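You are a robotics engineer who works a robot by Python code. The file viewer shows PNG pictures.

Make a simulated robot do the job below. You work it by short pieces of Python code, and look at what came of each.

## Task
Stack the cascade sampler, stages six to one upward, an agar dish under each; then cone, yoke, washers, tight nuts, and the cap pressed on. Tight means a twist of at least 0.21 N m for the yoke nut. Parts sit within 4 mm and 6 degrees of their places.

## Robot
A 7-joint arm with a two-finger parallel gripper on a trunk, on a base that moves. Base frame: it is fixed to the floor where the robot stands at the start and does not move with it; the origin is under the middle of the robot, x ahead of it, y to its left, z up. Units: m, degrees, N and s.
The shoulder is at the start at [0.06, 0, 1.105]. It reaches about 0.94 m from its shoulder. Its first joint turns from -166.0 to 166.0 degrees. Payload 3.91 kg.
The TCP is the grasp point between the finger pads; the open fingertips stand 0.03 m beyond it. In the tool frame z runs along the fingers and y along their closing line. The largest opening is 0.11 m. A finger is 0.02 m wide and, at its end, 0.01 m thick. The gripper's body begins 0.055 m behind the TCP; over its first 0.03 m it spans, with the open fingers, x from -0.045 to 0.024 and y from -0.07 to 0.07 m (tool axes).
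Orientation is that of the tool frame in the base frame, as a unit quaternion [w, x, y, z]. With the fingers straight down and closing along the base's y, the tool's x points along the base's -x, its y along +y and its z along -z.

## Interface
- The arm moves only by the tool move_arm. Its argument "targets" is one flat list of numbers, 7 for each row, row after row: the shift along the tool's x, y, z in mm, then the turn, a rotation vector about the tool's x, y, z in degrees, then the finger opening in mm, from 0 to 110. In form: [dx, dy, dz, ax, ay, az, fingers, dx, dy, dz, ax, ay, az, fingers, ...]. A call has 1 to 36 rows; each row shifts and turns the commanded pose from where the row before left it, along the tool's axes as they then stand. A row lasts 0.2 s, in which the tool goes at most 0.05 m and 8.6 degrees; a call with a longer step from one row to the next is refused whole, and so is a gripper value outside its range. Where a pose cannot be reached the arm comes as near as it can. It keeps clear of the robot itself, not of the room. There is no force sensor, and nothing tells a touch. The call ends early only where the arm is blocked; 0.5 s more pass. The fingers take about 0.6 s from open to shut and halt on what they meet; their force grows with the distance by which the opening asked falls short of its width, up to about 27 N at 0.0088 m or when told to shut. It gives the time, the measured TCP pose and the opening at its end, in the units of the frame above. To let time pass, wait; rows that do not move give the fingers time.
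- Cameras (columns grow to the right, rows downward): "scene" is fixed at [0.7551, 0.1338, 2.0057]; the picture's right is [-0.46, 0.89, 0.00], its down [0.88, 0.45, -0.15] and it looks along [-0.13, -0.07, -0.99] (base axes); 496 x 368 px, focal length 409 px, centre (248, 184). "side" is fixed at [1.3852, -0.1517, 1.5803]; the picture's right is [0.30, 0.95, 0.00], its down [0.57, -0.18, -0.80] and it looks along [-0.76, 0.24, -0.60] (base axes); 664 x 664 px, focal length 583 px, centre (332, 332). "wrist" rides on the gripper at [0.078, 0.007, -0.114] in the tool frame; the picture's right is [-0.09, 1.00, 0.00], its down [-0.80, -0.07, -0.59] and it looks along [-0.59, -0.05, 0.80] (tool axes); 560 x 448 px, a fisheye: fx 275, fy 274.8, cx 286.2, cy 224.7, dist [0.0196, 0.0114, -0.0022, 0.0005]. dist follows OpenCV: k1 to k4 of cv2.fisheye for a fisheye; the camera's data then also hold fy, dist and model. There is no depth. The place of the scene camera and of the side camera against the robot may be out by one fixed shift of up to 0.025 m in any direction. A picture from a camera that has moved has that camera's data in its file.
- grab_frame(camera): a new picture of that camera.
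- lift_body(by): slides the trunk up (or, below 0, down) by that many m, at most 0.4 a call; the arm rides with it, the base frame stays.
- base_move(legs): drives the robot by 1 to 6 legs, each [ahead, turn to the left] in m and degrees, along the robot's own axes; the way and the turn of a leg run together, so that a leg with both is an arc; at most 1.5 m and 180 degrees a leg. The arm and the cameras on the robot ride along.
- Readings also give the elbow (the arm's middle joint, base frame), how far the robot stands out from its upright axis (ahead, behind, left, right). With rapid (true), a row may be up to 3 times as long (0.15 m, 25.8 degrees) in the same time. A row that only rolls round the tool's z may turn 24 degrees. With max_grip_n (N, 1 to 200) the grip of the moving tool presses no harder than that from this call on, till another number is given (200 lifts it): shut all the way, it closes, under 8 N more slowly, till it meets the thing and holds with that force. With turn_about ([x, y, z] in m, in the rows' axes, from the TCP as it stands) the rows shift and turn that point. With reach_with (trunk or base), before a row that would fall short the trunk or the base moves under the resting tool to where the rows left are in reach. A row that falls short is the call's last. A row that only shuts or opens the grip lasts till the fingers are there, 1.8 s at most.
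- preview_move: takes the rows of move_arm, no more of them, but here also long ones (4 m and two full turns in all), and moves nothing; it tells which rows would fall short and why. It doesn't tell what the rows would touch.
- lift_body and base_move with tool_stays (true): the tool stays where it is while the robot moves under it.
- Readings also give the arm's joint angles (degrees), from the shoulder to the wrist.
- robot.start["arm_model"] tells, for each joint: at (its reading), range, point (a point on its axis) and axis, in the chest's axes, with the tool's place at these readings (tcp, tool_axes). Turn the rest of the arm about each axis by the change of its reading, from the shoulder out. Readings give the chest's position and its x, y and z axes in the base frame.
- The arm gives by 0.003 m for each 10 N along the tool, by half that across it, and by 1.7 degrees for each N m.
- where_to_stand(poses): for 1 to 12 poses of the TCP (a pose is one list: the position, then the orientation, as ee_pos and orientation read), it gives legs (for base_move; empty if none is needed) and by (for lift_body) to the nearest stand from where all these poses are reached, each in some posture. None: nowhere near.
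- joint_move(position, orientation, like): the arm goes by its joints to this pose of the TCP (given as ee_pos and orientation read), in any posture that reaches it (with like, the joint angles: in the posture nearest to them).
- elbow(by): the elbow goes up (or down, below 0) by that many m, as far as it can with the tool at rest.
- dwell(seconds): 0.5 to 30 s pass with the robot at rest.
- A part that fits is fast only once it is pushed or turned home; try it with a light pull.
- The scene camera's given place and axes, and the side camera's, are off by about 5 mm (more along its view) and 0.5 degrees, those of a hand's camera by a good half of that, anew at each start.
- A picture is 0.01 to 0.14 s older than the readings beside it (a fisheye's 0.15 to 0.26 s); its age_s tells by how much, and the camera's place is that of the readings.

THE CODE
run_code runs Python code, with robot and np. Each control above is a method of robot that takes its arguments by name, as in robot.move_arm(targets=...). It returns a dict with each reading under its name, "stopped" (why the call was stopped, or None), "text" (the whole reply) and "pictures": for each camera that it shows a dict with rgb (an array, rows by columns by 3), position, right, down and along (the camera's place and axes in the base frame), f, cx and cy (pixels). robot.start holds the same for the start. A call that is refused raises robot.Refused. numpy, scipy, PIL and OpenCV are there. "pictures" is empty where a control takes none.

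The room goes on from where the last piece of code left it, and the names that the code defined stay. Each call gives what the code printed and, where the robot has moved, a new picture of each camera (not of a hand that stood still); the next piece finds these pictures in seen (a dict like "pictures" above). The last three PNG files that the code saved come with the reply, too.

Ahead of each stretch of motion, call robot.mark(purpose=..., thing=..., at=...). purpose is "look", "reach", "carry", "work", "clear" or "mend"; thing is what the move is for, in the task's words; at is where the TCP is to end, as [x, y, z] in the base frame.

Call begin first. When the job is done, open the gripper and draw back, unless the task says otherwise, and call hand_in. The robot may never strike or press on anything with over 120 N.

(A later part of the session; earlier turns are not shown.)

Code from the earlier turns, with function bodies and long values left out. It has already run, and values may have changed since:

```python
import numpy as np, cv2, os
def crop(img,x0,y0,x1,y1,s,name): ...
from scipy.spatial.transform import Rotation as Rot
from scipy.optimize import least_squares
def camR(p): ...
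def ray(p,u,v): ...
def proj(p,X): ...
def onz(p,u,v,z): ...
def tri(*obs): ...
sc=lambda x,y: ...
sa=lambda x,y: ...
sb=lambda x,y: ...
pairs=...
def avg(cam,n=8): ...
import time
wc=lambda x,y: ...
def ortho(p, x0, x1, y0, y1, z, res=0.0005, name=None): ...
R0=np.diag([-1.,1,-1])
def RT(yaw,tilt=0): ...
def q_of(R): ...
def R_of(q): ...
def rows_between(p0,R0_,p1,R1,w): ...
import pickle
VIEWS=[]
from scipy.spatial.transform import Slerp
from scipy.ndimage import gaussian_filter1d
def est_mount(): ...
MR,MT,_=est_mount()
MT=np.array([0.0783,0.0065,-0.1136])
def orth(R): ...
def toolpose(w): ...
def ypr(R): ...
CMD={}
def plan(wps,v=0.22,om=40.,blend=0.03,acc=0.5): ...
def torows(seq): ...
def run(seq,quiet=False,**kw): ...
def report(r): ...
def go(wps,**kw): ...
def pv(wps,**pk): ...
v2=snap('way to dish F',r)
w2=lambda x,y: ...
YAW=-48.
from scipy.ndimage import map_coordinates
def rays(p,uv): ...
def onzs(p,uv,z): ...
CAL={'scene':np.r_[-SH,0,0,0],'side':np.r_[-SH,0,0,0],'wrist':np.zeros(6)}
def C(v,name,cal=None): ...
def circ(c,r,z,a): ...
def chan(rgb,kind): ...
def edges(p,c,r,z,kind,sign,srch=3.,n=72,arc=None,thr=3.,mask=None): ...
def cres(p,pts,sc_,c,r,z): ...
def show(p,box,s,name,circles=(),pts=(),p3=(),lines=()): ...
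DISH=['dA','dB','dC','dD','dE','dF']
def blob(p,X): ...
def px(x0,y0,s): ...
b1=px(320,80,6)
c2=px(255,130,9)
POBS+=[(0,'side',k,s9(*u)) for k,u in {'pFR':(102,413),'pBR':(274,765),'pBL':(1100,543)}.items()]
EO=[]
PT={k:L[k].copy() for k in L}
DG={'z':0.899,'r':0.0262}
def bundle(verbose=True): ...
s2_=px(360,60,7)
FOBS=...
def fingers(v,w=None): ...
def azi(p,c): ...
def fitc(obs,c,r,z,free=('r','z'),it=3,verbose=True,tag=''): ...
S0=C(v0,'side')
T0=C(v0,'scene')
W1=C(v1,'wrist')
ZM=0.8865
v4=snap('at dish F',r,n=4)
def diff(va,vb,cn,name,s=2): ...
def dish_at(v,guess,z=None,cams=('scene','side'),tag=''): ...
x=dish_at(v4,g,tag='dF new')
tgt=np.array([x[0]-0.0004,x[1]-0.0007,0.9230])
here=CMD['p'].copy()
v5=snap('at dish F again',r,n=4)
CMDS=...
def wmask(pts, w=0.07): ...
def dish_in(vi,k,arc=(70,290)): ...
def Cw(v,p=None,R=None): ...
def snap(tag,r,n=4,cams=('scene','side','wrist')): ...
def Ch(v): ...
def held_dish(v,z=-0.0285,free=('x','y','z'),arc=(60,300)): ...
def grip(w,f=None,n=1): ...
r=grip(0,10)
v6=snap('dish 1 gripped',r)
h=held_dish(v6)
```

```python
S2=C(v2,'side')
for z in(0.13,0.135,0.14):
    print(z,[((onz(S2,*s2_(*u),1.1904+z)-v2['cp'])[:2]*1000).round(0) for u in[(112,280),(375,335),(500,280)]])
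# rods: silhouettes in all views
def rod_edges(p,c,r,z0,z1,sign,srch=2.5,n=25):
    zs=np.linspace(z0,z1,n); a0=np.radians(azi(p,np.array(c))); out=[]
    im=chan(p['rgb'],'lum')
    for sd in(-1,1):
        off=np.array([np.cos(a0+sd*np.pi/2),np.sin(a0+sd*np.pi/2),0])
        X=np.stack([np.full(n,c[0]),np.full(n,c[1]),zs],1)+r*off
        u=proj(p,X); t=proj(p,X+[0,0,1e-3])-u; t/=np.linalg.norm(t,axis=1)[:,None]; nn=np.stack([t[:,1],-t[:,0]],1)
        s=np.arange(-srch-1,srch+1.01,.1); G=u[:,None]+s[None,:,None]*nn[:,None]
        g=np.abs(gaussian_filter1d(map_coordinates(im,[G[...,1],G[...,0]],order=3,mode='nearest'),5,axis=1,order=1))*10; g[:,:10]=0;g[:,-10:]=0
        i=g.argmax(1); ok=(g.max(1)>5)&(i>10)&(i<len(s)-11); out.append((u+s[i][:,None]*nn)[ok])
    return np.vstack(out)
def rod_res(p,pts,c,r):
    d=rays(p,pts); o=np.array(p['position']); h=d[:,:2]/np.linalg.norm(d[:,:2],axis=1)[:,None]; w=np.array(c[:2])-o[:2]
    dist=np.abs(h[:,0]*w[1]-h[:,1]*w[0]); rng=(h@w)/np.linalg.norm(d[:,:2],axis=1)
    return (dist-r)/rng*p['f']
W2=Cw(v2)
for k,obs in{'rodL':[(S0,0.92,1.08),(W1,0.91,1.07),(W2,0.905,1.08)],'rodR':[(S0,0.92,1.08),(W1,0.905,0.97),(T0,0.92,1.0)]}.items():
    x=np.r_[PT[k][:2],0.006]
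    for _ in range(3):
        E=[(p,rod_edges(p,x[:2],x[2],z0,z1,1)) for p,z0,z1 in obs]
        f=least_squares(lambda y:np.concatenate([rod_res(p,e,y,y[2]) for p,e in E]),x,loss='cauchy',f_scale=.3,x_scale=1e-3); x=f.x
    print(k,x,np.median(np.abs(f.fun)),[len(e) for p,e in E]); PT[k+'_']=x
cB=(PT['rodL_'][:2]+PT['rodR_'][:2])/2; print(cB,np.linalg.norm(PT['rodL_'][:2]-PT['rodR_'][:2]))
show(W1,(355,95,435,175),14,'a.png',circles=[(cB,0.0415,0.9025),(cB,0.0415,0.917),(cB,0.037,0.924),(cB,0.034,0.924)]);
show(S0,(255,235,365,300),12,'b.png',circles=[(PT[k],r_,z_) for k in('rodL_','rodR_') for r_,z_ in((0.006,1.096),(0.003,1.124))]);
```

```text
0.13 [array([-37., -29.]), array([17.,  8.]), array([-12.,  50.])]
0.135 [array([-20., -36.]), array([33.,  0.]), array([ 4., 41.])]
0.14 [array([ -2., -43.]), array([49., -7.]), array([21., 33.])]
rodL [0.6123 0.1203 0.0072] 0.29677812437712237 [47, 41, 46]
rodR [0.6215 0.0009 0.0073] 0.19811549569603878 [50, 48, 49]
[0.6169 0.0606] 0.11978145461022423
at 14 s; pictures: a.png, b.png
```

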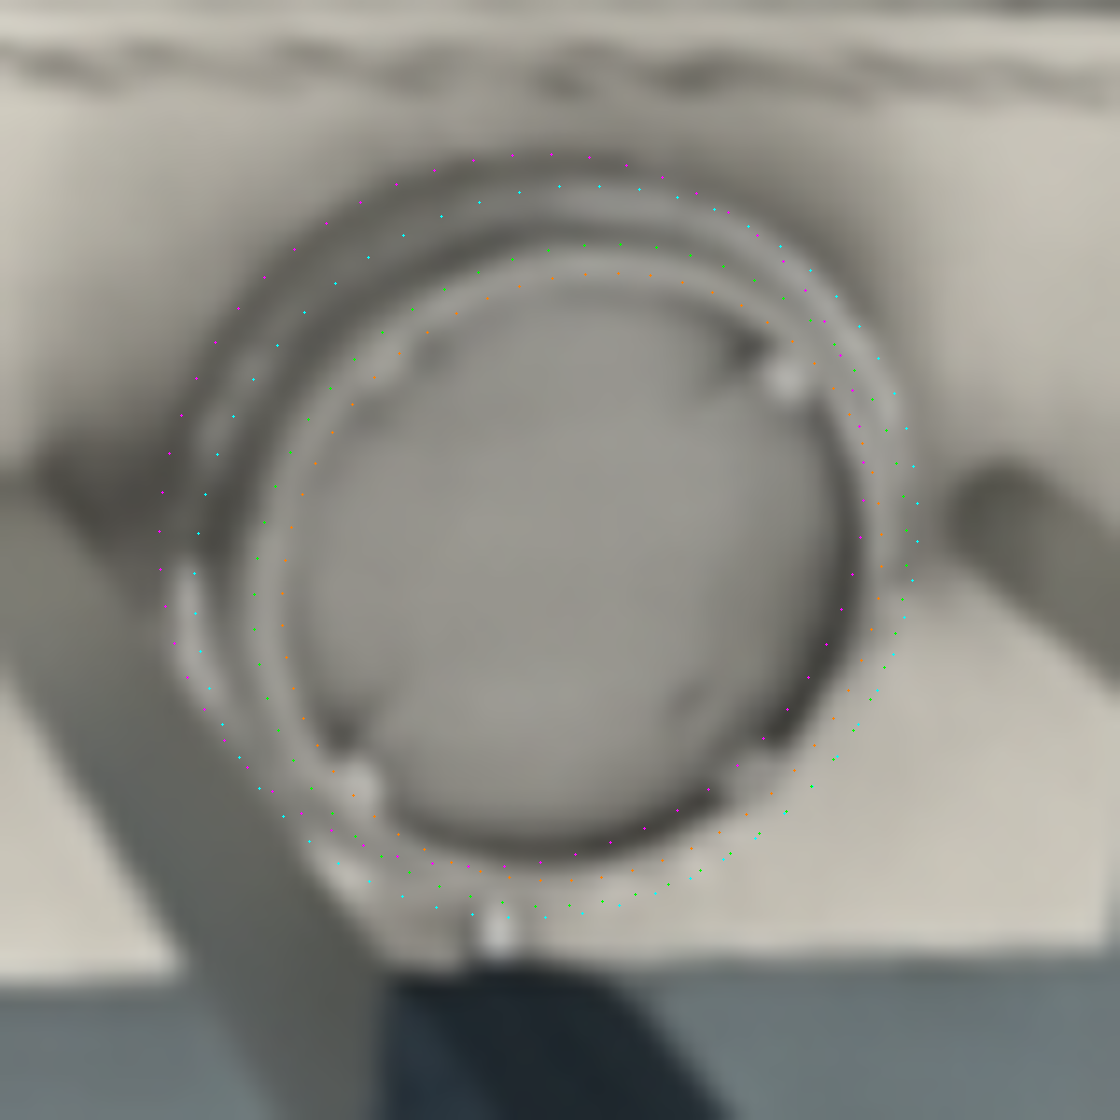

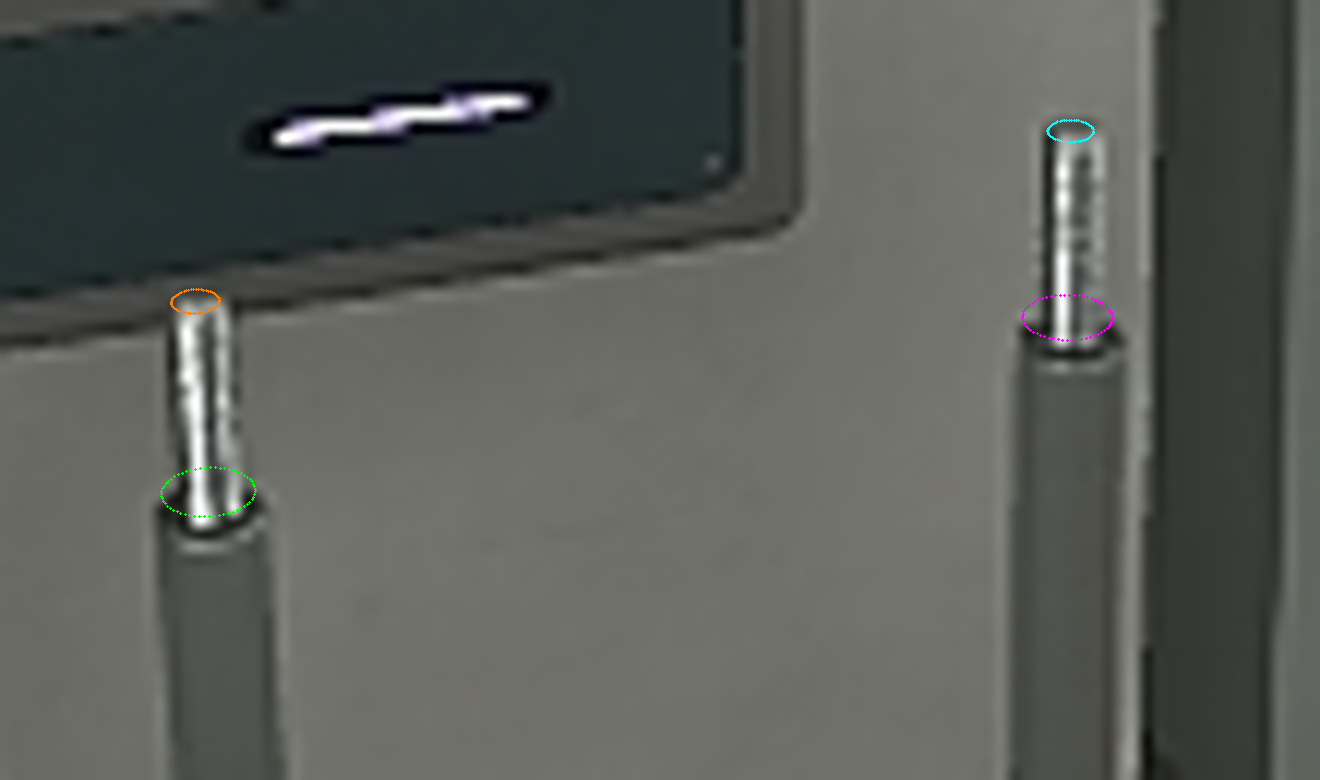

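```python
RODS=[PT['rodL_'][:2].copy(),PT['rodR_'][:2].copy()]
OBST={}   # name: list of (x,y,r,z0,z1)
OBST['rods']=[(c[0],c[1],0.007,0.9,1.093) for c in RODS]+[(c[0],c[1],0.004,1.093,1.124) for c in RODS]
for k in('s1','s2','s3','s4','s5','s6'): OBST[k]=[(*PT[k][:2],0.042,ZM,0.9135)]
for k in DISH[:5]: OBST[k]=[(*PT[k][:2],0.028,ZM,0.899)]
OBST['cone']=[(*PT['cone'][:2],0.042,ZM,0.905),(*PT['cone'][:2],0.03,ZM,0.92),(*PT['cone'][:2],0.018,ZM,0.935),(*PT['cone'][:2],0.01,ZM,0.959)]
for k in('nutA','nutB'): OBST[k]=[(*PT[k][:2],0.014,ZM,0.903)]
for k in('w1','w2'): OBST[k]=[(*PT[k][:2],0.012,ZM,0.892)]
for k in('cap','k1','k2'):
    PT[k]=tri((T0,*pairs[k][0][1:]),(S0,*pairs[k][1][1:]))[0]; print(k,PT[k])
OBST['cap']=[(*PT['cap'][:2],0.014,ZM,0.903)]
for k in('k1','k2'): OBST[k]=[(*PT[k][:2],0.008,ZM,0.902)]
OBST['yoke']=[(*(PT['ykc'][:2]+t*(PT['yk2']-PT['yk1'])[:2]),0.019,ZM,0.906) for t in np.linspace(-.5,.5,9)]+[(*(PT['ykc'][:2]+t*(PT['yk2']-PT['yk1'])[:2]+[s,0]),0.008,ZM,0.9) for t in(-.3,.3) for s in(-.022,.022)]
def obst_pts(skip=()):
    out={}
    for k,cs in OBST.items():
        if k in skip: continue
        Pn=[]
        for x_,y_,r_,z0,z1 in cs:
            a=np.linspace(0,2*np.pi,max(int(r_*2*np.pi/0.003),10),endpoint=False)
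            for z_ in np.r_[np.arange(z1,z0,-0.005)]: Pn.append(circ((x_,y_),r_,z_,a))
            for rr in np.arange(0.001,r_,0.008): Pn.append(circ((x_,y_),rr,z1,a))
        out[k]=np.vstack(Pn)
    return out
def hand_dist(Q,w,held):
    def box(lo,hi): return np.linalg.norm(np.maximum(np.maximum(np.array(lo)-Q,Q-np.array(hi)),0),axis=1)
    def cyl(r_,z0,z1): return np.hypot(np.maximum(np.hypot(Q[:,0],Q[:,1])-r_,0),np.maximum(np.maximum(z0-Q[:,2],Q[:,2]-z1),0))
    h=w/2000
    D={'fing':np.minimum.reduce([box((-.01,h,0),(.01,h+.01,.03)),box((-.01,-h-.01,0),(.01,-h,.03)),box((-.013,h,-.055),(.013,h+.015,.005)),box((-.013,-h-.015,-.055),(.013,-h,.005))]),
       'body':np.minimum(box((-.024,-.062,-.105),(.024,.062,-.055)),box((-.046,-.018,-.1),(0,.018,-.055))),
       'wrist':np.minimum(cyl(.043,-.165,-.1),cyl(.056,-.25,-.165)),
       'cam':np.minimum(box((0,0,-.13),(.08,.014,-.115)),box((.064,-.008,-.142),(.104,.022,-.102)))}
    if held is not None: D['held']=cyl(*held) if len(held)==3 else box(*held)
    return D
def check(seq,held=None,skip=(),w=None,lim=0.03):
    O=obst_pts(skip); best={}; prev=(CMD['p'],CMD['R'],CMD['w'])
    for s in seq:
        n=max(int(np.linalg.norm(s[0]-prev[0])/0.006),1)+1; sl=Slerp([0,1],Rot.from_matrix([prev[1],s[1]]))
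        for t in np.arange(1,n+1)/n:
            p=prev[0]+t*(s[0]-prev[0]); R=sl(t).as_matrix(); ww=w if w is not None else prev[2]+t*(s[2]-prev[2])
            for k,Pn in O.items():
                if np.linalg.norm(Pn[0,:2]-p[:2])>0.3 and k not in('rods','yoke'): continue
                for part,d in hand_dist((Pn-p)@R,ww,held).items():
                    m=d.min()
                    if m<best.get((k,part),(lim,))[0]: best[k,part]=(m,p.round(3))
        prev=s
    print('clearances mm:',[(k,round(m*1000,1),p.tolist()) for k,(m,p) in sorted(best.items(),key=lambda kv:kv[1][0])[:7]])
def pv(wps,held=None,skip=(),w=None,**pk):
    seq=plan(wps,**pk); print(len(seq),'rows',robot.preview_move(targets=torows(seq[:36]))['text']); check(seq,held,skip,w); return seq
HD=(0.028,0.024,0.037)
here=CMD['p'].copy()
wp=[(here+[0,0,0.06],-66,None),([0.63,0.215,1.19],-55,None),([*cB,1.195],YAW,None),([*cB,1.0],YAW,None)]
seq=pv(wp,held=HD,w=56)
```

```text
cap [0.7288 0.1157 0.901 ]
k1 [ 0.8289 -0.1041  0.8953]
k2 [ 0.8241 -0.045   0.893 ]
17 rows every row is in reach
clearances mm: [(('rods', 'body'), np.float64(11.6), [0.617, 0.061, 1.0]), (('rods', 'wrist'), np.float64(12.2), [0.617, 0.061, 1.0]), (('s1', 'fing'), np.float64(13.0), [0.649, 0.296, 0.928]), (('dD', 'fing'), np.float64(14.9), [0.649, 0.296, 0.928]), (('s1', 'held'), np.float64(16.1), [0.649, 0.295, 0.953]), (('rods', 'cam'), np.float64(17.6), [0.617, 0.061, 1.0]), (('rods', 'held'), np.float64(20.7), [0.618, 0.072, 1.173])]
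at 14 s; pictures: scene, wrist, side
```

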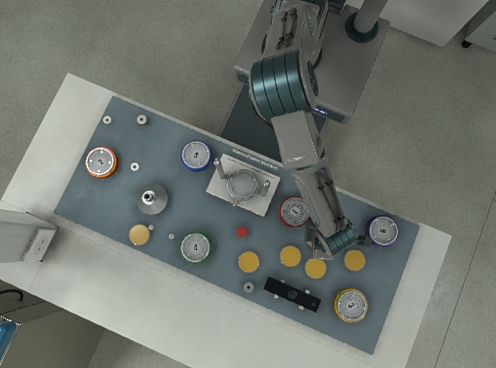

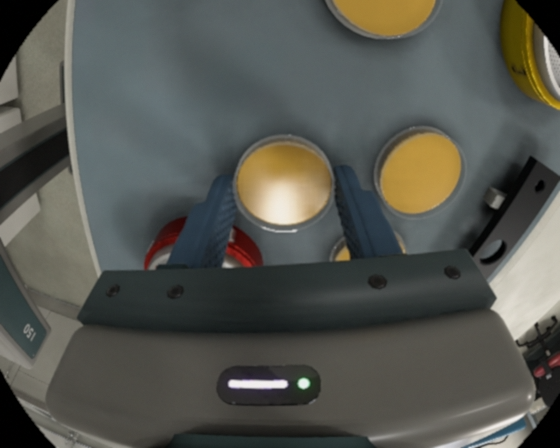

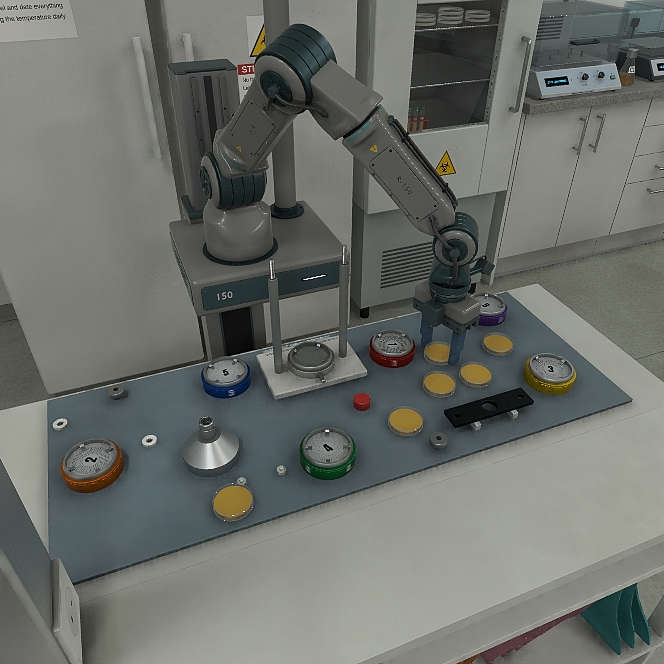

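```python
wp[-1]=([*cB,1.02],YAW,None)
robot.mark(purpose='carry',thing='agar dish',at=[float(cB[0]),float(cB[1]),0.956])
r=go(wp)
v7=snap('dish 1 above seat',r)
h=held_dish(v7)
show(Cw(v7),(190,60,390,260),6,'b.png',circles=[(cB,0.0415,0.9025),(cB,0.0415,0.917),(cB,0.037,0.924),(cB,0.034,0.924)]);
crop(v7['side']['rgb'],240,140,400,400,4.5,'a.png')
```

```text
t 17.4 cmd [0.6169 0.0606 1.02  ] [-48.   0.   0.] | cam-derived [0.6169 0.0609 1.0214] [-48.28   0.02   0.13] | read [0.6151, 0.0623, 1.0202] w 0.0546 j [30.7, 17.4, 38.9, 124.8, -16.0, 42.5, 71.2] chest z 1.1058
dish in hand [ 0.0017 -0.0003  0.0263 -0.0302] n 60 med 0.11 sd mm [0.15 0.04 0.19]
at 17 s; pictures: scene, wrist, side, b.png, a.png
```

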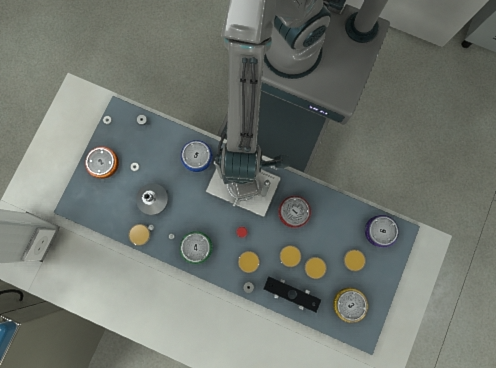

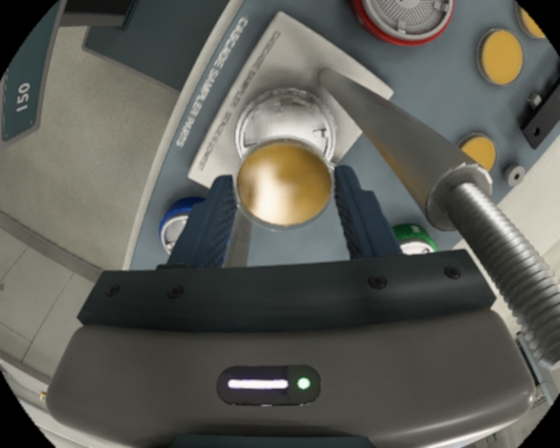

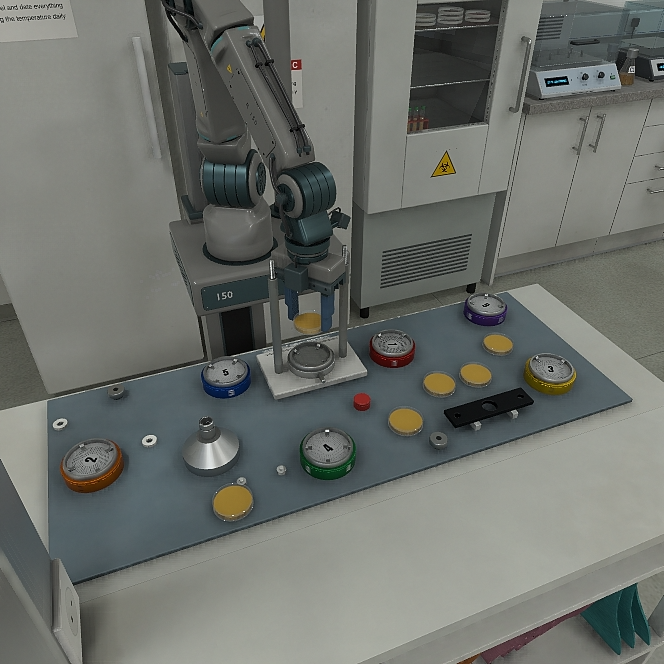

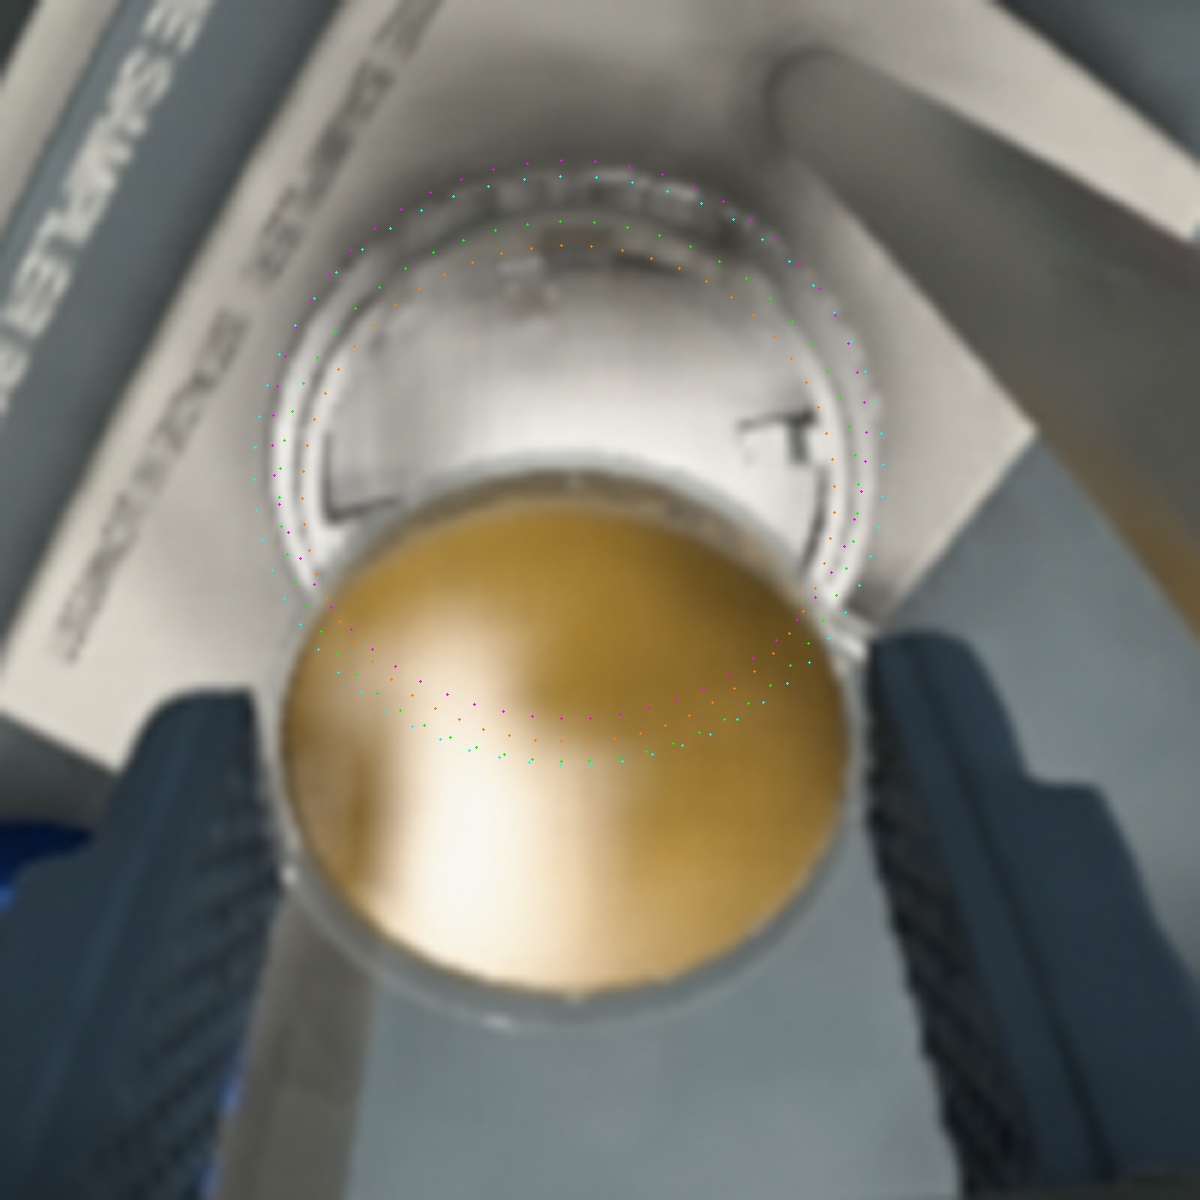

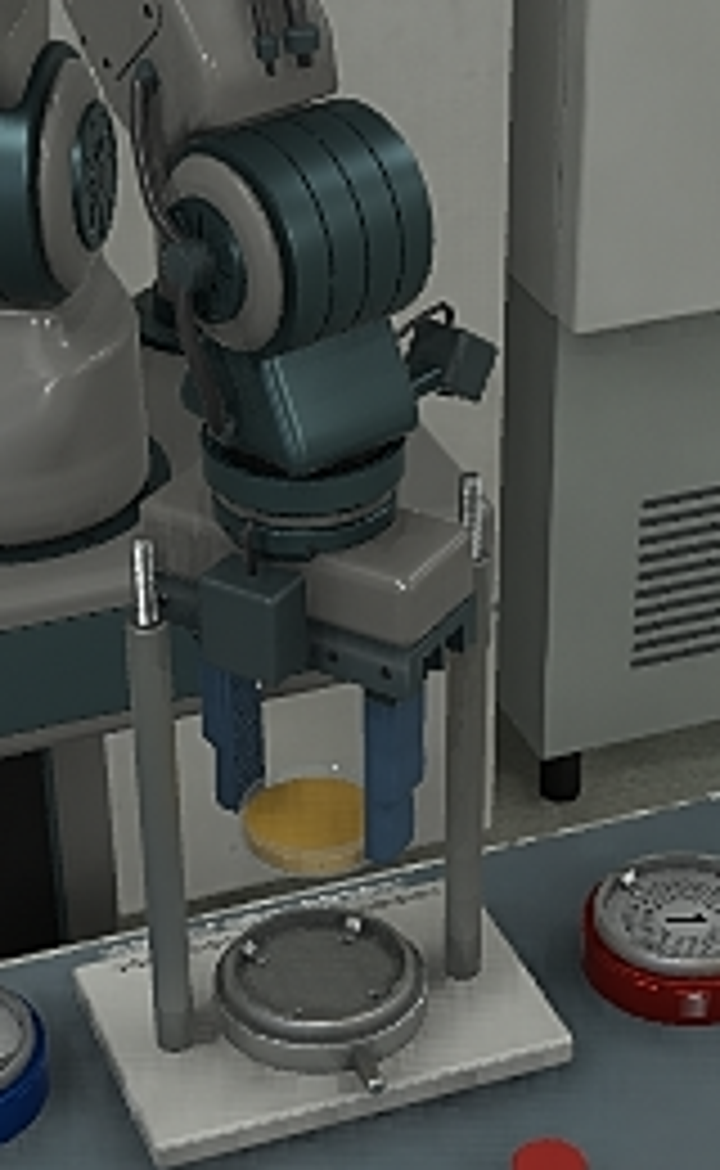

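```python
sp=px(275,330,16)
for z in(0.917,0.919,0.921):
    X=np.array([onz(S0,*sp(*u),z) for u in[(372,376),(680,298),(765,490),(503,550)]]); print(z,(X.mean(0)[:2]-cB)*1000,np.linalg.norm(X[:,:2]-X.mean(0)[:2],axis=1)*1000)
print('base floor far edge',fitc([(S0,'lum',-1,2,(130,230))],cB,0.033,0.917,free=('z',))[0])
print('base rim inner near',fitc([(S0,'lum',1,1.5,(-60,60))],cB,0.033,0.924,free=('z',))[0])
print('base rim inner',fitc([(S0,'lum',1,1.5,(-60,60)),(W1,'lum',1,1.5,None)],cB,0.033,0.924,free=('z','r'))[0])
S7=C(v7,'side')
xs=fitc([(S7,'yel',-1,3,[(-20,20),(130,330)])],cB,0.0263,0.99,free=('x','y'),tag='dish by side')[0]
xs=fitc([(S7,'yel',-1,2,[(130,300)]),(Cw(v7),'yel',-1,2,(60,300))],xs,0.0263,0.99,free=('x','y','z'),tag='dish by side+wrist')[0]
print((xs[:2]-cB)*1000)
# wrist view of rods and plate against the map
W7=Cw(v7)
show(W7,(170,0,560,380),3.4,'b.png',circles=[(RODS[0],0.007,0.9025),(RODS[0],0.007,1.0925),(RODS[0],0.004,1.1235),(PT['dC'],0.0263,DG['z']),(PT['dB'],0.0263,DG['z']),(PT['s1'],0.042,0.9065)],p3=[PT[k] for k in('pFL','pFR','pBL','pBR','nutB')]);
show(S7,(275,295,347,390),12,'a.png',circles=[(xs,0.0263,xs[3]),(xs,0.0277,xs[3]-0.008)],p3=fingers(v7));
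```

```text
0.917 [-0.2604  0.4171] [24.8708 25.1146 23.0811 22.3178]
0.919 [ 2.1011 -0.2227] [24.7941 25.0372 23.0099 22.249 ]
0.921 [ 4.4627 -0.8626] [24.7175 24.9598 22.9388 22.1802]
 [0.6169 0.0606 0.033  0.914 ] n 24 med 0.43 sd mm [0.29]
base floor far edge [0.6169 0.0606 0.033  0.914 ]
 [0.6169 0.0606 0.033  0.9217] n 30 med 0.11 sd mm [0.19]
base rim inner near [0.6169 0.0606 0.033  0.9217]
 [0.6169 0.0606 0.0331 0.9219] n 98 med 0.2 sd mm [0.09 0.15]
base rim inner [0.6169 0.0606 0.0331 0.9219]
dish by side [0.6128 0.0612 0.0263 0.99  ] n 59 med 0.1 sd mm [0.19 0.22]
dish by side+wrist [0.6133 0.0614 0.0263 0.9903] n 64 med 0.2 sd mm [0.11 0.16 0.12]
[-3.6209  0.7751]
at 17 s; pictures: b.png, a.png
```

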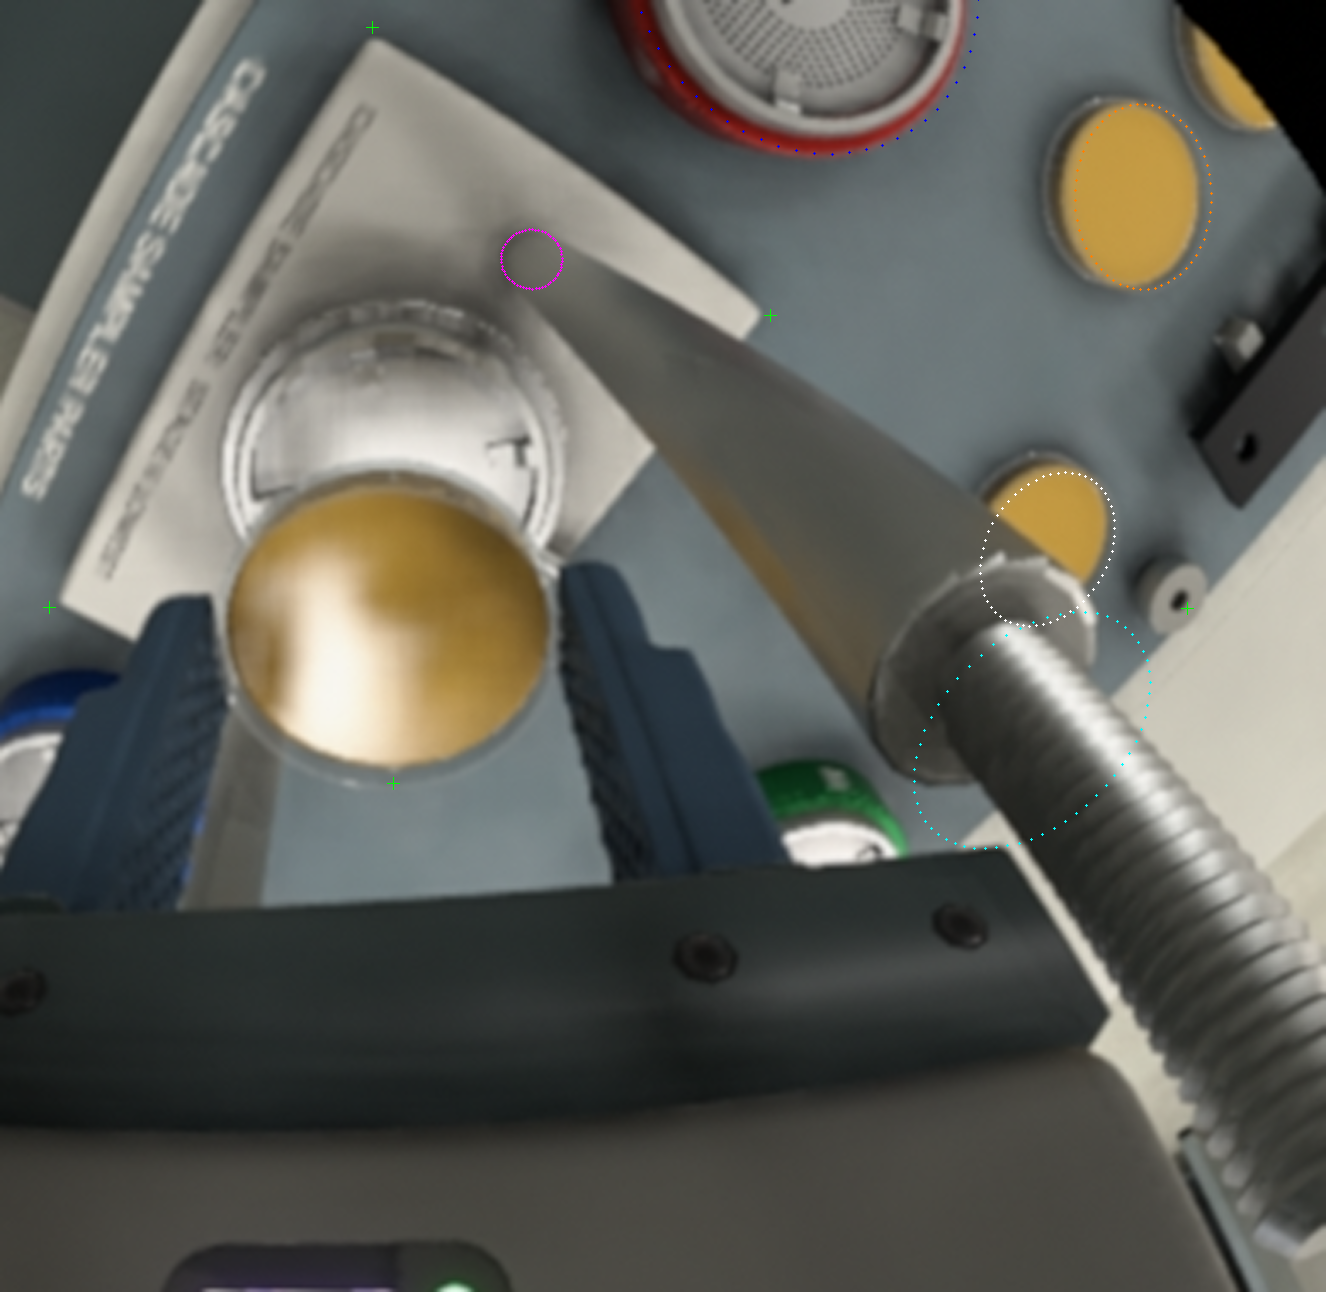

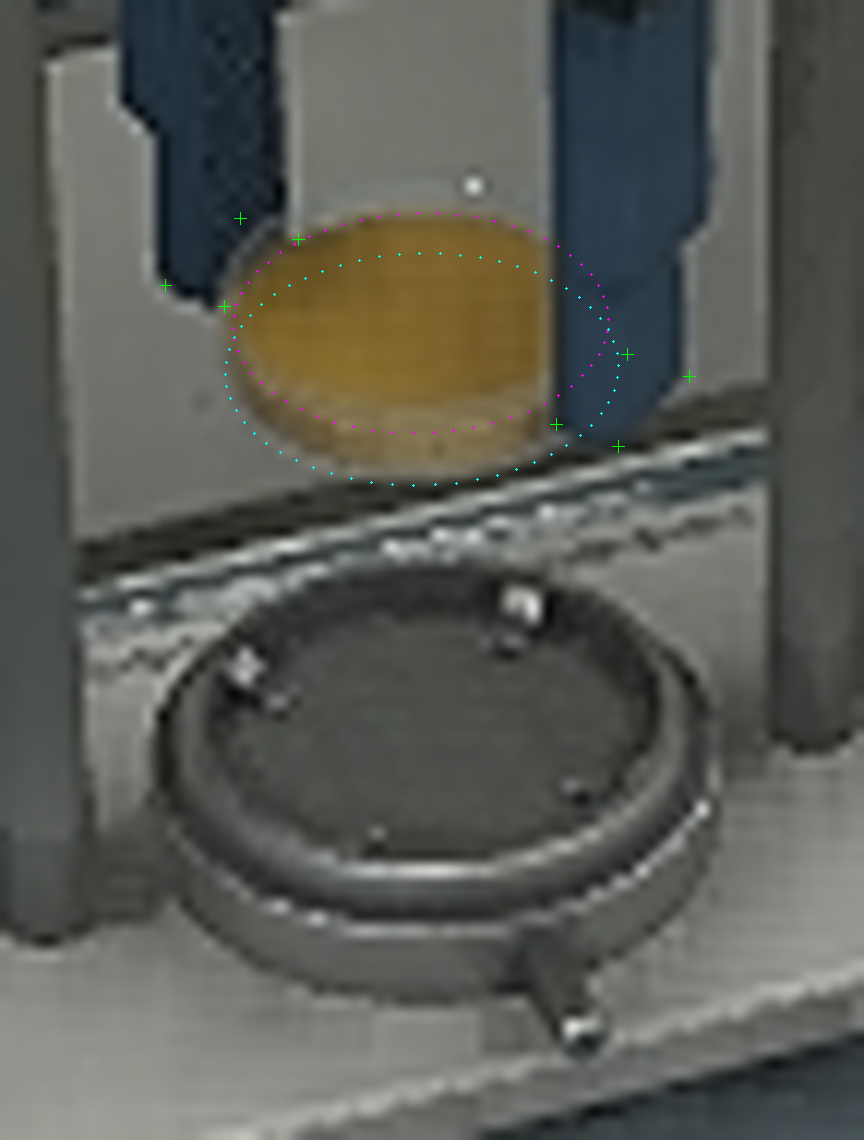

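```python
from scipy.ndimage import gaussian_filter
def refine_dot(rgb,u,sign=-1,rad=1.5,sig=0.9):
    im=chan(rgb,'lum'); d=sign*(gaussian_filter(im,sig)-gaussian_filter(im,sig*2.2))
    g=np.arange(-rad,rad+.01,.05); U,V=np.meshgrid(u[0]+g,u[1]+g); val=map_coordinates(d,[V,U],order=3); i=np.unravel_index(val.argmax(),val.shape)
    return np.array([U[i],V[i]])
SCR=[]
for vi,f_,us in[(0,px(80,0,6),{0:(263,849),1:(344,841),2:(541,821),3:(620,816)}),(1,px(110,20,5),{0:(228,810),1:(307,800),2:(489,775),3:(566,765)}),(2,px(360,60,7),{2:(240,690),3:(287,718)}),
   (3,px(395,270,14),{2:(722,48),3:(882,93)}),(4,px(395,290,14),{1:(357,32),2:(717,143),3:(872,188)}),(5,px(405,310,14),{2:(603,186),3:(740,263)}),(7,px(240,140,4.5),{2:(330,657),3:(385,673)})]:
    for k,u in us.items():
        u0=np.array(f_(*u)); u1=refine_dot(VIEWS[vi]['side']['rgb'],u0,rad=0.8,sig=0.7); SCR.append((vi,k,u1))
def line_edges(p,A,B,srch=3.,n=20,thr=5,sign=0):
    X=np.linspace(A,B,n); u=proj(p,X); t=proj(p,X+1e-3*(np.array(B)-A))-u; t/=np.linalg.norm(t,axis=1)[:,None]; nn=np.stack([t[:,1],-t[:,0]],1)
    s=np.arange(-srch-1,srch+1.01,.1); G=u[:,None]+s[None,:,None]*nn[:,None]
    g=gaussian_filter1d(map_coordinates(chan(p['rgb'],'lum'),[G[...,1],G[...,0]],order=3,mode='nearest'),5,axis=1,order=1)*10
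    g=np.abs(g) if sign==0 else g*sign; g[:,:10]=0;g[:,-10:]=0
    i=g.argmax(1); ok=(g.max(1)>thr)&(i>10)&(i<len(s)-11); return (u+s[i][:,None]*nn)[ok]
def line_res(p,pts,A,B):
    d=rays(p,pts); nrm=np.cross(np.array(A)-p['position'],np.array(B)-p['position']); nrm/=np.linalg.norm(nrm); return d@nrm*p['f']
w7=px(170,0,3.4)
POBS+=[(7,'wrist',k,w7(*u)) for k,u in{'pFL':(373,35),'pBL':(762,313),'pFR':(59,603),'nutB':(1179,599),'yk1':(1245,447)}.items()]
POBS+=[(7,'wrist','shL',w7(984,671)),(0,'side','shL',px(255,235,12)(1071,340)),(2,'wrist','shL',c2(625,1005)),(1,'wrist','shL',b1(1070,678))]
PT['shL']=np.r_[RODS[0],1.092]
EO=[e for e in EO if e[0]<4]
for vi,k,arc in[(4,'dE',(70,290)),(5,'dF2',(60,300)),(5,'dD',(110,330)),(5,'dE',(-60,60)),(7,'dC',(70,290))]:
    p=C(VIEWS[vi],'wrist'); x,E=fitc([(p,'yel',-1,5,arc)],PT[k],0.0263,DG['z'],free=('x','y'),it=3,verbose=False); x,E=fitc([(p,'yel',-1,2,arc)],x,0.0263,DG['z'],free=('x','y','r'),it=2,tag=f'{vi}{k}')
    if len(E[0][1])>30: EO.append((vi,'wrist',k,E[0][1],E[0][2]))
for cn in('scene','side'):
    x,E=fitc([(C(v4,cn),'yel',-1,2,None if cn=='scene' else (80,280))],PT['dF2'],0.0263,DG['z'],free=('x','y'),verbose=False); EO.append((4,cn,'dF2',E[0][1],E[0][2]))
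HO=[]
for cn,p,arc in[('side',S7,(130,300)),('wrist',Cw(v7),(60,300))]:
    x,E=fitc([(p,'yel',-1,3,arc)],cB,0.0263,0.99,free=('x','y'),verbose=False); HO.append((7,cn,E[0][1],E[0][2]))
RO=[]
for k,vi,cn,z0,z1,sr in[(0,0,'side',.92,1.08,2),(0,1,'wrist',.91,1.07,2.5),(0,2,'wrist',.905,1.08,2.5),(1,0,'side',.92,1.08,2),(1,1,'wrist',.905,.97,2.5),(1,0,'scene',.92,1.0,2),(0,7,'wrist',.93,1.03,4)]:
    p=C(VIEWS[vi],cn); RO.append((k,vi,cn,rod_edges(p,RODS[k],0.007,z0,z1,1,srch=sr)))
DISH2=DISH+['dF2']
def tpose(v): return toolpose(v['wrist']) if 'tp' not in v else (v['tp'],v['tR'])
def bundle2(freef=False):
    names=sorted({o[2] for o in POBS}); vs=sorted({o[0] for o in POBS}|{o[0] for o in EO}|{o[0] for o in SCR})
    blocks={'scene':CAL['scene'],'side':CAL['side'],'wrist':CAL['wrist'],'g':[DG['z'],DG['r'],0,0,0,0.007,0,0],'held':[*cB,0.99],'rods':np.r_[RODS[0],RODS[1]],'scr':[-0.023,-0.063,0.025,0.047,0.],'f':[0,0,0]}
    for d in DISH2: blocks[d]=PT[d][:2]
    for k in names: blocks['P'+k]=PT[k]
    for vi in vs: blocks[vi]=np.zeros(6)
    sl={};i=0
    for k,b in blocks.items(): sl[k]=slice(i,i+len(b)); i+=len(b)
    x0=np.concatenate([np.array(b,float) for b in blocks.values()])
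    base={vi:toolpose(VIEWS[vi]['wrist']) for vi in vs}
    def poses(x): return {vi:(base[vi][0]+x[sl[vi]][:3],Rot.from_rotvec(x[sl[vi]][3:]).as_matrix()@base[vi][1]) for vi in vs}
    def f(x,parts=False):
        cal={k:x[sl[k]] for k in('scene','side','wrist')}; g=x[sl['g']]; TP=poses(x); cams={}; ff=x[sl['f']]
        bias=dict(zip(('scene','side','wrist'),g[2:5]*100))
        def cc(vi,cn):
            key=(vi if cn=='wrist' else 0,cn)
            if key not in cams:
                if cn=='wrist':
                    w=dict(VIEWS[vi]['wrist']); p,R=TP[vi]; w['position']=p+R@MT; w['right'],w['down'],w['along']=(R@MR).T; c=C({'wrist':w},'wrist',cal); c['f']*=1+ff[2]; c['fy']*=1+ff[2]
                else: c=C(VIEWS[0],cn,cal); c['f']*=1+ff[0 if cn=='scene' else 1]
                cams[key]=c
            return cams[key]
        out={}
        out['e']=[(cres(cc(vi,cn),pts,s,x[sl[d]],g[1],g[0])-bias[cn])*1.0 for vi,cn,d,pts,s in EO]
        hd=x[sl['held']]; out['h']=[(cres(cc(vi,cn),pts,s,hd,g[1],hd[2])-bias[cn])*0.7 for vi,cn,pts,s in HO]
        out['q']=[(proj(cc(vi,cn),x[sl['P'+k]])-u)*2 for vi,cn,k,u in POBS]
        out['fo']=[(proj(cc(vi,cn),TP[vi][0]+TP[vi][1]@np.array(X))-u)*wt for vi,cn,X,u,wt in FOBS]
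        s_=x[sl['scr']]; out['s']=[(proj(cc(vi,'side'),TP[vi][0]+TP[vi][1]@np.array([s_[0],s_[4]+[-s_[3],-s_[2],s_[2],s_[3]][k],s_[1]]))-u)*4 for vi,k,u in SCR]
        rr=x[sl['rods']].reshape(2,2); out['r']=[rod_res(cc(vi,cn),pts,rr[k],g[5])*0.6 for k,vi,cn,pts in RO]
        pri=[(cal['scene'][:3]-cal['side'][:3])/0.008,cal['scene'][3:]/0.009,cal['side'][3:]/0.009,cal['wrist'][:3]/0.008,cal['wrist'][3:]/0.006,g[2:5]*100/0.2,g[6:]/1e-3,ff/(0.01 if freef else 1e-5),
             (x[sl['PshL']][:2]-rr[0])/3e-4,(x[sl['ProdL']][:2]-rr[0])/3e-4,(x[sl['ProdR']][:2]-rr[1])/3e-4,[(x[sl['ProdR']][2]-x[sl['ProdL']][2])/3e-4]]
        for vi in vs: pri+=[x[sl[vi]][:3]/0.0012,x[sl[vi]][3:]/0.003]
        if parts: return out
        return np.concatenate(sum(out.values(),[])+[np.array(a,float) for a in pri])
    s=least_squares(f,x0,loss='soft_l1',f_scale=1.0,x_scale=1e-3,max_nfev=25); x=s.x; out=f(x,True)
    sd=np.sqrt(np.diag(np.linalg.pinv(s.jac.T@s.jac)))
    print('cost',s.cost)
    for k in('scene','side','wrist'): print(k,(x[sl[k]][:3]*1000).round(1),np.degrees(x[sl[k]][3:]).round(2),'sd',(sd[sl[k]][:3]*1000).round(1))
    for k in('g','held','rods','scr','f'): print(k,x[sl[k]],'sd',sd[sl[k]])
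    TP=poses(x)
    for vi in vs: print(vi,'true-camderived',(x[sl[vi]][:3]*1000).round(1),'true-cmd',((TP[vi][0]-VIEWS[vi]['cp'])*1000).round(1),ypr(TP[vi][1]).round(2),ypr(base[vi][1]).round(2))
    for k,a in out.items(): print(k,[round(float(np.sqrt(np.mean(b**2))),1) for b in a])
    return x,sl,TP,names
t=time.time(); B1=bundle2(); print(time.time()-t)
B2=bundle2(True)
```

```text
4dE [0.6564 0.4132 0.026  0.8942] n 55 med 0.09 sd mm [0.08 0.05 0.05]
5dF2 [0.6477 0.2985 0.0262 0.8942] n 60 med 0.1 sd mm [0.04 0.07 0.04]
5dD [0.72   0.3325 0.026  0.8942] n 54 med 0.09 sd mm [0.1  0.06 0.07]
5dE [0.6555 0.4157 0.0269 0.8942] n 17 med 0.11 sd mm [0.15 0.78 0.74]
7dC [0.724  0.2564 0.0257 0.8942] n 55 med 0.09 sd mm [0.11 0.11 0.08]
cost 65.56487279227184
scene [ -9.8   8.8 -20.2] [-0.29  0.05 -0.49] sd [4.2 2.9 2.1]
side [ -3.7   8.1 -15.2] [-0.27  0.13 -0.14] sd [2.1 2.3 2.1]
wrist [-5.9  0.7  9.2] [-0.26  0.16 -0.07] sd [0.3 0.3 0.4]
g [ 0.8943  0.0262  0.0005 -0.0011 -0.0008  0.0071 -0.     -0.    ] sd [0.0008 0.0001 0.0006 0.001  0.0006 0.0001 0.001  0.001 ]
held [0.6176 0.0601 0.9937] sd [0.0007 0.0007 0.0008]
rods [0.6122 0.121  0.6214 0.0016] sd [0.0006 0.0006 0.0008 0.0007]
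scr [-0.024  -0.0623  0.0253  0.0458 -0.0002] sd [0.0006 0.0005 0.0002 0.0002 0.0004]
f [ 0. -0.  0.] sd [0. 0. 0.]
0 true-camderived [ 0.5  0.  -0.5] true-cmd [ 0.5  0.  -0.5] [-0.1  -0.16 -0.17] [-0.1  -0.13 -0.12]
1 true-camderived [ 0.2  1.5 -0.4] true-cmd [ 0.2  1.5 -0.4] [ 4.03 -0.15 -0.17] [ 4.11 -0.1  -0.12]
2 true-camderived [-0.   0.1 -1.5] true-cmd [ 0.3  0.4 -0.5] [-86.2   -0.27  -0.1 ] [-86.15  -0.21  -0.12]
3 true-camderived [-0.6 -0.2 -0.1] true-cmd [-0.7 -0.2 -0.2] [-48.22  -0.2    0.23] [-48.27  -0.2    0.22]
4 true-camderived [-1.3 -0.2  0.8] true-cmd [-0.9  0.5  0.2] [-47.98  -0.21  -0.02] [-47.97  -0.19  -0.04]
5 true-camderived [ 0.9 -1.4  0.1] true-cmd [-0.3  0.5  0.7] [-66.25   0.08  -0.08] [-66.19   0.14  -0.15]
7 true-camderived [0.1 0.2 2. ] true-cmd [0.1 0.5 3.3] [-48.26   0.28   0.19] [-48.28   0.02   0.13]
e [0.2, 0.1, 0.1, 0.1, 0.1, 0.1, 0.2, 0.1, 0.1, 0.1, 0.1, 0.1, 0.2, 0.2, 0.2, 0.2, 0.2, 0.2, 0.1, 0.1, 0.1, 0.1, 0.1, 0.1, 0.1, 0.2, 0.5, 0.2, 0.1, 0.1]
h [0.3, 0.1]
q [0.9, 0.4, 0.6, 0.5, 0.9, 0.6, 0.2, 0.1, 0.2, 0.2, 0.1, 0.1, 0.6, 0.2, 0.3, 0.1, 0.1, 0.1, 0.5, 0.6, 0.3, 0.0, 0.3, 0.1, 0.2, 0.0, 0.2, 0.1, 0.5, 1.0, 0.8, 0.4, 0.7, 0.4, 0.3, 0.2, 0.3, 0.1, 0.2, 0.3, 0.2, 0.4, 0.3, 0.2, 0.3, 0.2, 0.0, 0.2, 0.2, 0.0, 0.4, 0.5, 0.1, 0.8, 0.3, 0.6, 0.6, 0.4, 0.3, 1.3, 0.2, 0.4, 0.3, 0.3, 0.1, 0.6, 1.1, 0.3, 0.9, 0.1, 0.7, 0.6, 0.6, 0.5, 0.1, 1.2, 0.4, 0.4, 0.2, 1.3, 0.5, 0.1]
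fo [0.3, 1.4, 0.3, 0.4, 0.7, 0.7, 0.7, 0.8, 1.0, 1.0, 0.6, 1.5, 0.8, 0.5, 0.3]
s [0.4, 0.4, 0.1, 0.1, 0.2, 0.9, 0.2, 0.5, 0.4, 0.3, 0.4, 0.1, 0.2, 0.1, 0.3, 0.5, 0.7, 1.5, 0.6]
r [0.2, 0.2, 0.2, 0.2, 0.2, 0.2, 0.2]
8.592373132705688
cost 64.75840857217933
scene [ -9.4   9.4 -17.2] [-0.29  0.04 -0.5 ] sd [4.3 3.1 7.2]
side [ -3.8   8.5 -15.3] [-0.28  0.11 -0.13] sd [4.4 2.6 3.5]
wrist [-5.7  0.6  9. ] [-0.27  0.2  -0.06] sd [0.4 0.3 0.5]
g [ 0.8943  0.0263  0.0003 -0.0014 -0.001   0.0072  0.     -0.    ] sd [0.0008 0.0001 0.0006 0.001  0.0007 0.0001 0.001  0.001 ]
held [0.6175 0.0601 0.9937] sd [0.0007 0.0007 0.0008]
rods [0.6123 0.1211 0.6215 0.0018] sd [0.0006 0.0006 0.0009 0.0008]
scr [-0.024  -0.0622  0.0252  0.0457 -0.    ] sd [0.0006 0.0006 0.0002 0.0002 0.0004]
f [0.0035 0.0004 0.0017] sd [0.0066 0.0053 0.0015]
0 true-camderived [ 0.5  0.2 -0.6] true-cmd [ 0.5  0.2 -0.6] [-0.09 -0.17 -0.17] [-0.1  -0.13 -0.12]
1 true-camderived [ 0.2  1.6 -0.3] true-cmd [ 0.2  1.6 -0.3] [ 4.04 -0.13 -0.17] [ 4.11 -0.1  -0.12]
2 true-camderived [-0.   0.2 -1.5] true-cmd [ 0.3  0.5 -0.5] [-86.2   -0.25  -0.11] [-86.15  -0.21  -0.12]
3 true-camderived [-0.6 -0.3 -0.1] true-cmd [-0.7 -0.3 -0.2] [-48.23  -0.21   0.24] [-48.27  -0.2    0.22]
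4 true-camderived [-1.3 -0.4  0.9] true-cmd [-0.9  0.4  0.3] [-47.99  -0.22  -0.04] [-47.97  -0.19  -0.04]
5 true-camderived [ 0.9 -1.5  0.1] true-cmd [-0.3  0.4  0.7] [-66.26   0.07  -0.07] [-66.19   0.14  -0.15]
7 true-camderived [0.1 0.3 1.9] true-cmd [0.1 0.6 3.3] [-48.26   0.29   0.21] [-48.28   0.02   0.13]
e [0.2, 0.1, 0.1, 0.1, 0.1, 0.1, 0.1, 0.1, 0.1, 0.1, 0.1, 0.1, 0.2, 0.2, 0.2, 0.1, 0.2, 0.2, 0.1, 0.1, 0.1, 0.1, 0.1, 0.1, 0.1, 0.2, 0.5, 0.2, 0.1, 0.1]
h [0.3, 0.1]
q [1.0, 0.6, 0.6, 0.5, 1.0, 0.5, 0.2, 0.3, 0.2, 0.1, 0.1, 0.2, 0.6, 0.2, 0.3, 0.1, 0.2, 0.1, 0.5, 0.6, 0.3, 0.1, 0.3, 0.1, 0.2, 0.1, 0.2, 0.0, 0.5, 1.1, 0.9, 0.4, 0.7, 0.4, 0.3, 0.2, 0.3, 0.1, 0.2, 0.3, 0.1, 0.4, 0.3, 0.2, 0.5, 0.1, 0.2, 0.2, 0.2, 0.1, 0.4, 0.5, 0.0, 0.8, 0.3, 0.7, 0.6, 0.4, 0.3, 1.3, 0.2, 0.4, 0.3, 0.3, 0.1, 0.5, 1.1, 0.3, 0.8, 0.1, 0.7, 0.6, 0.7, 0.4, 0.1, 1.2, 0.4, 0.4, 0.2, 1.3, 0.5, 0.1]
fo [0.4, 1.4, 0.3, 0.4, 0.8, 0.6, 0.7, 0.8, 1.0, 0.9, 0.6, 1.5, 0.9, 0.4, 0.4]
s [0.4, 0.4, 0.2, 0.0, 0.2, 0.8, 0.3, 0.4, 0.5, 0.3, 0.4, 0.1, 0.2, 0.1, 0.3, 0.5, 0.6, 1.4, 0.5]
r [0.2, 0.2, 0.2, 0.2, 0.2, 0.2, 0.2]
at 17 s; pictures: none, as the robot has not moved
```

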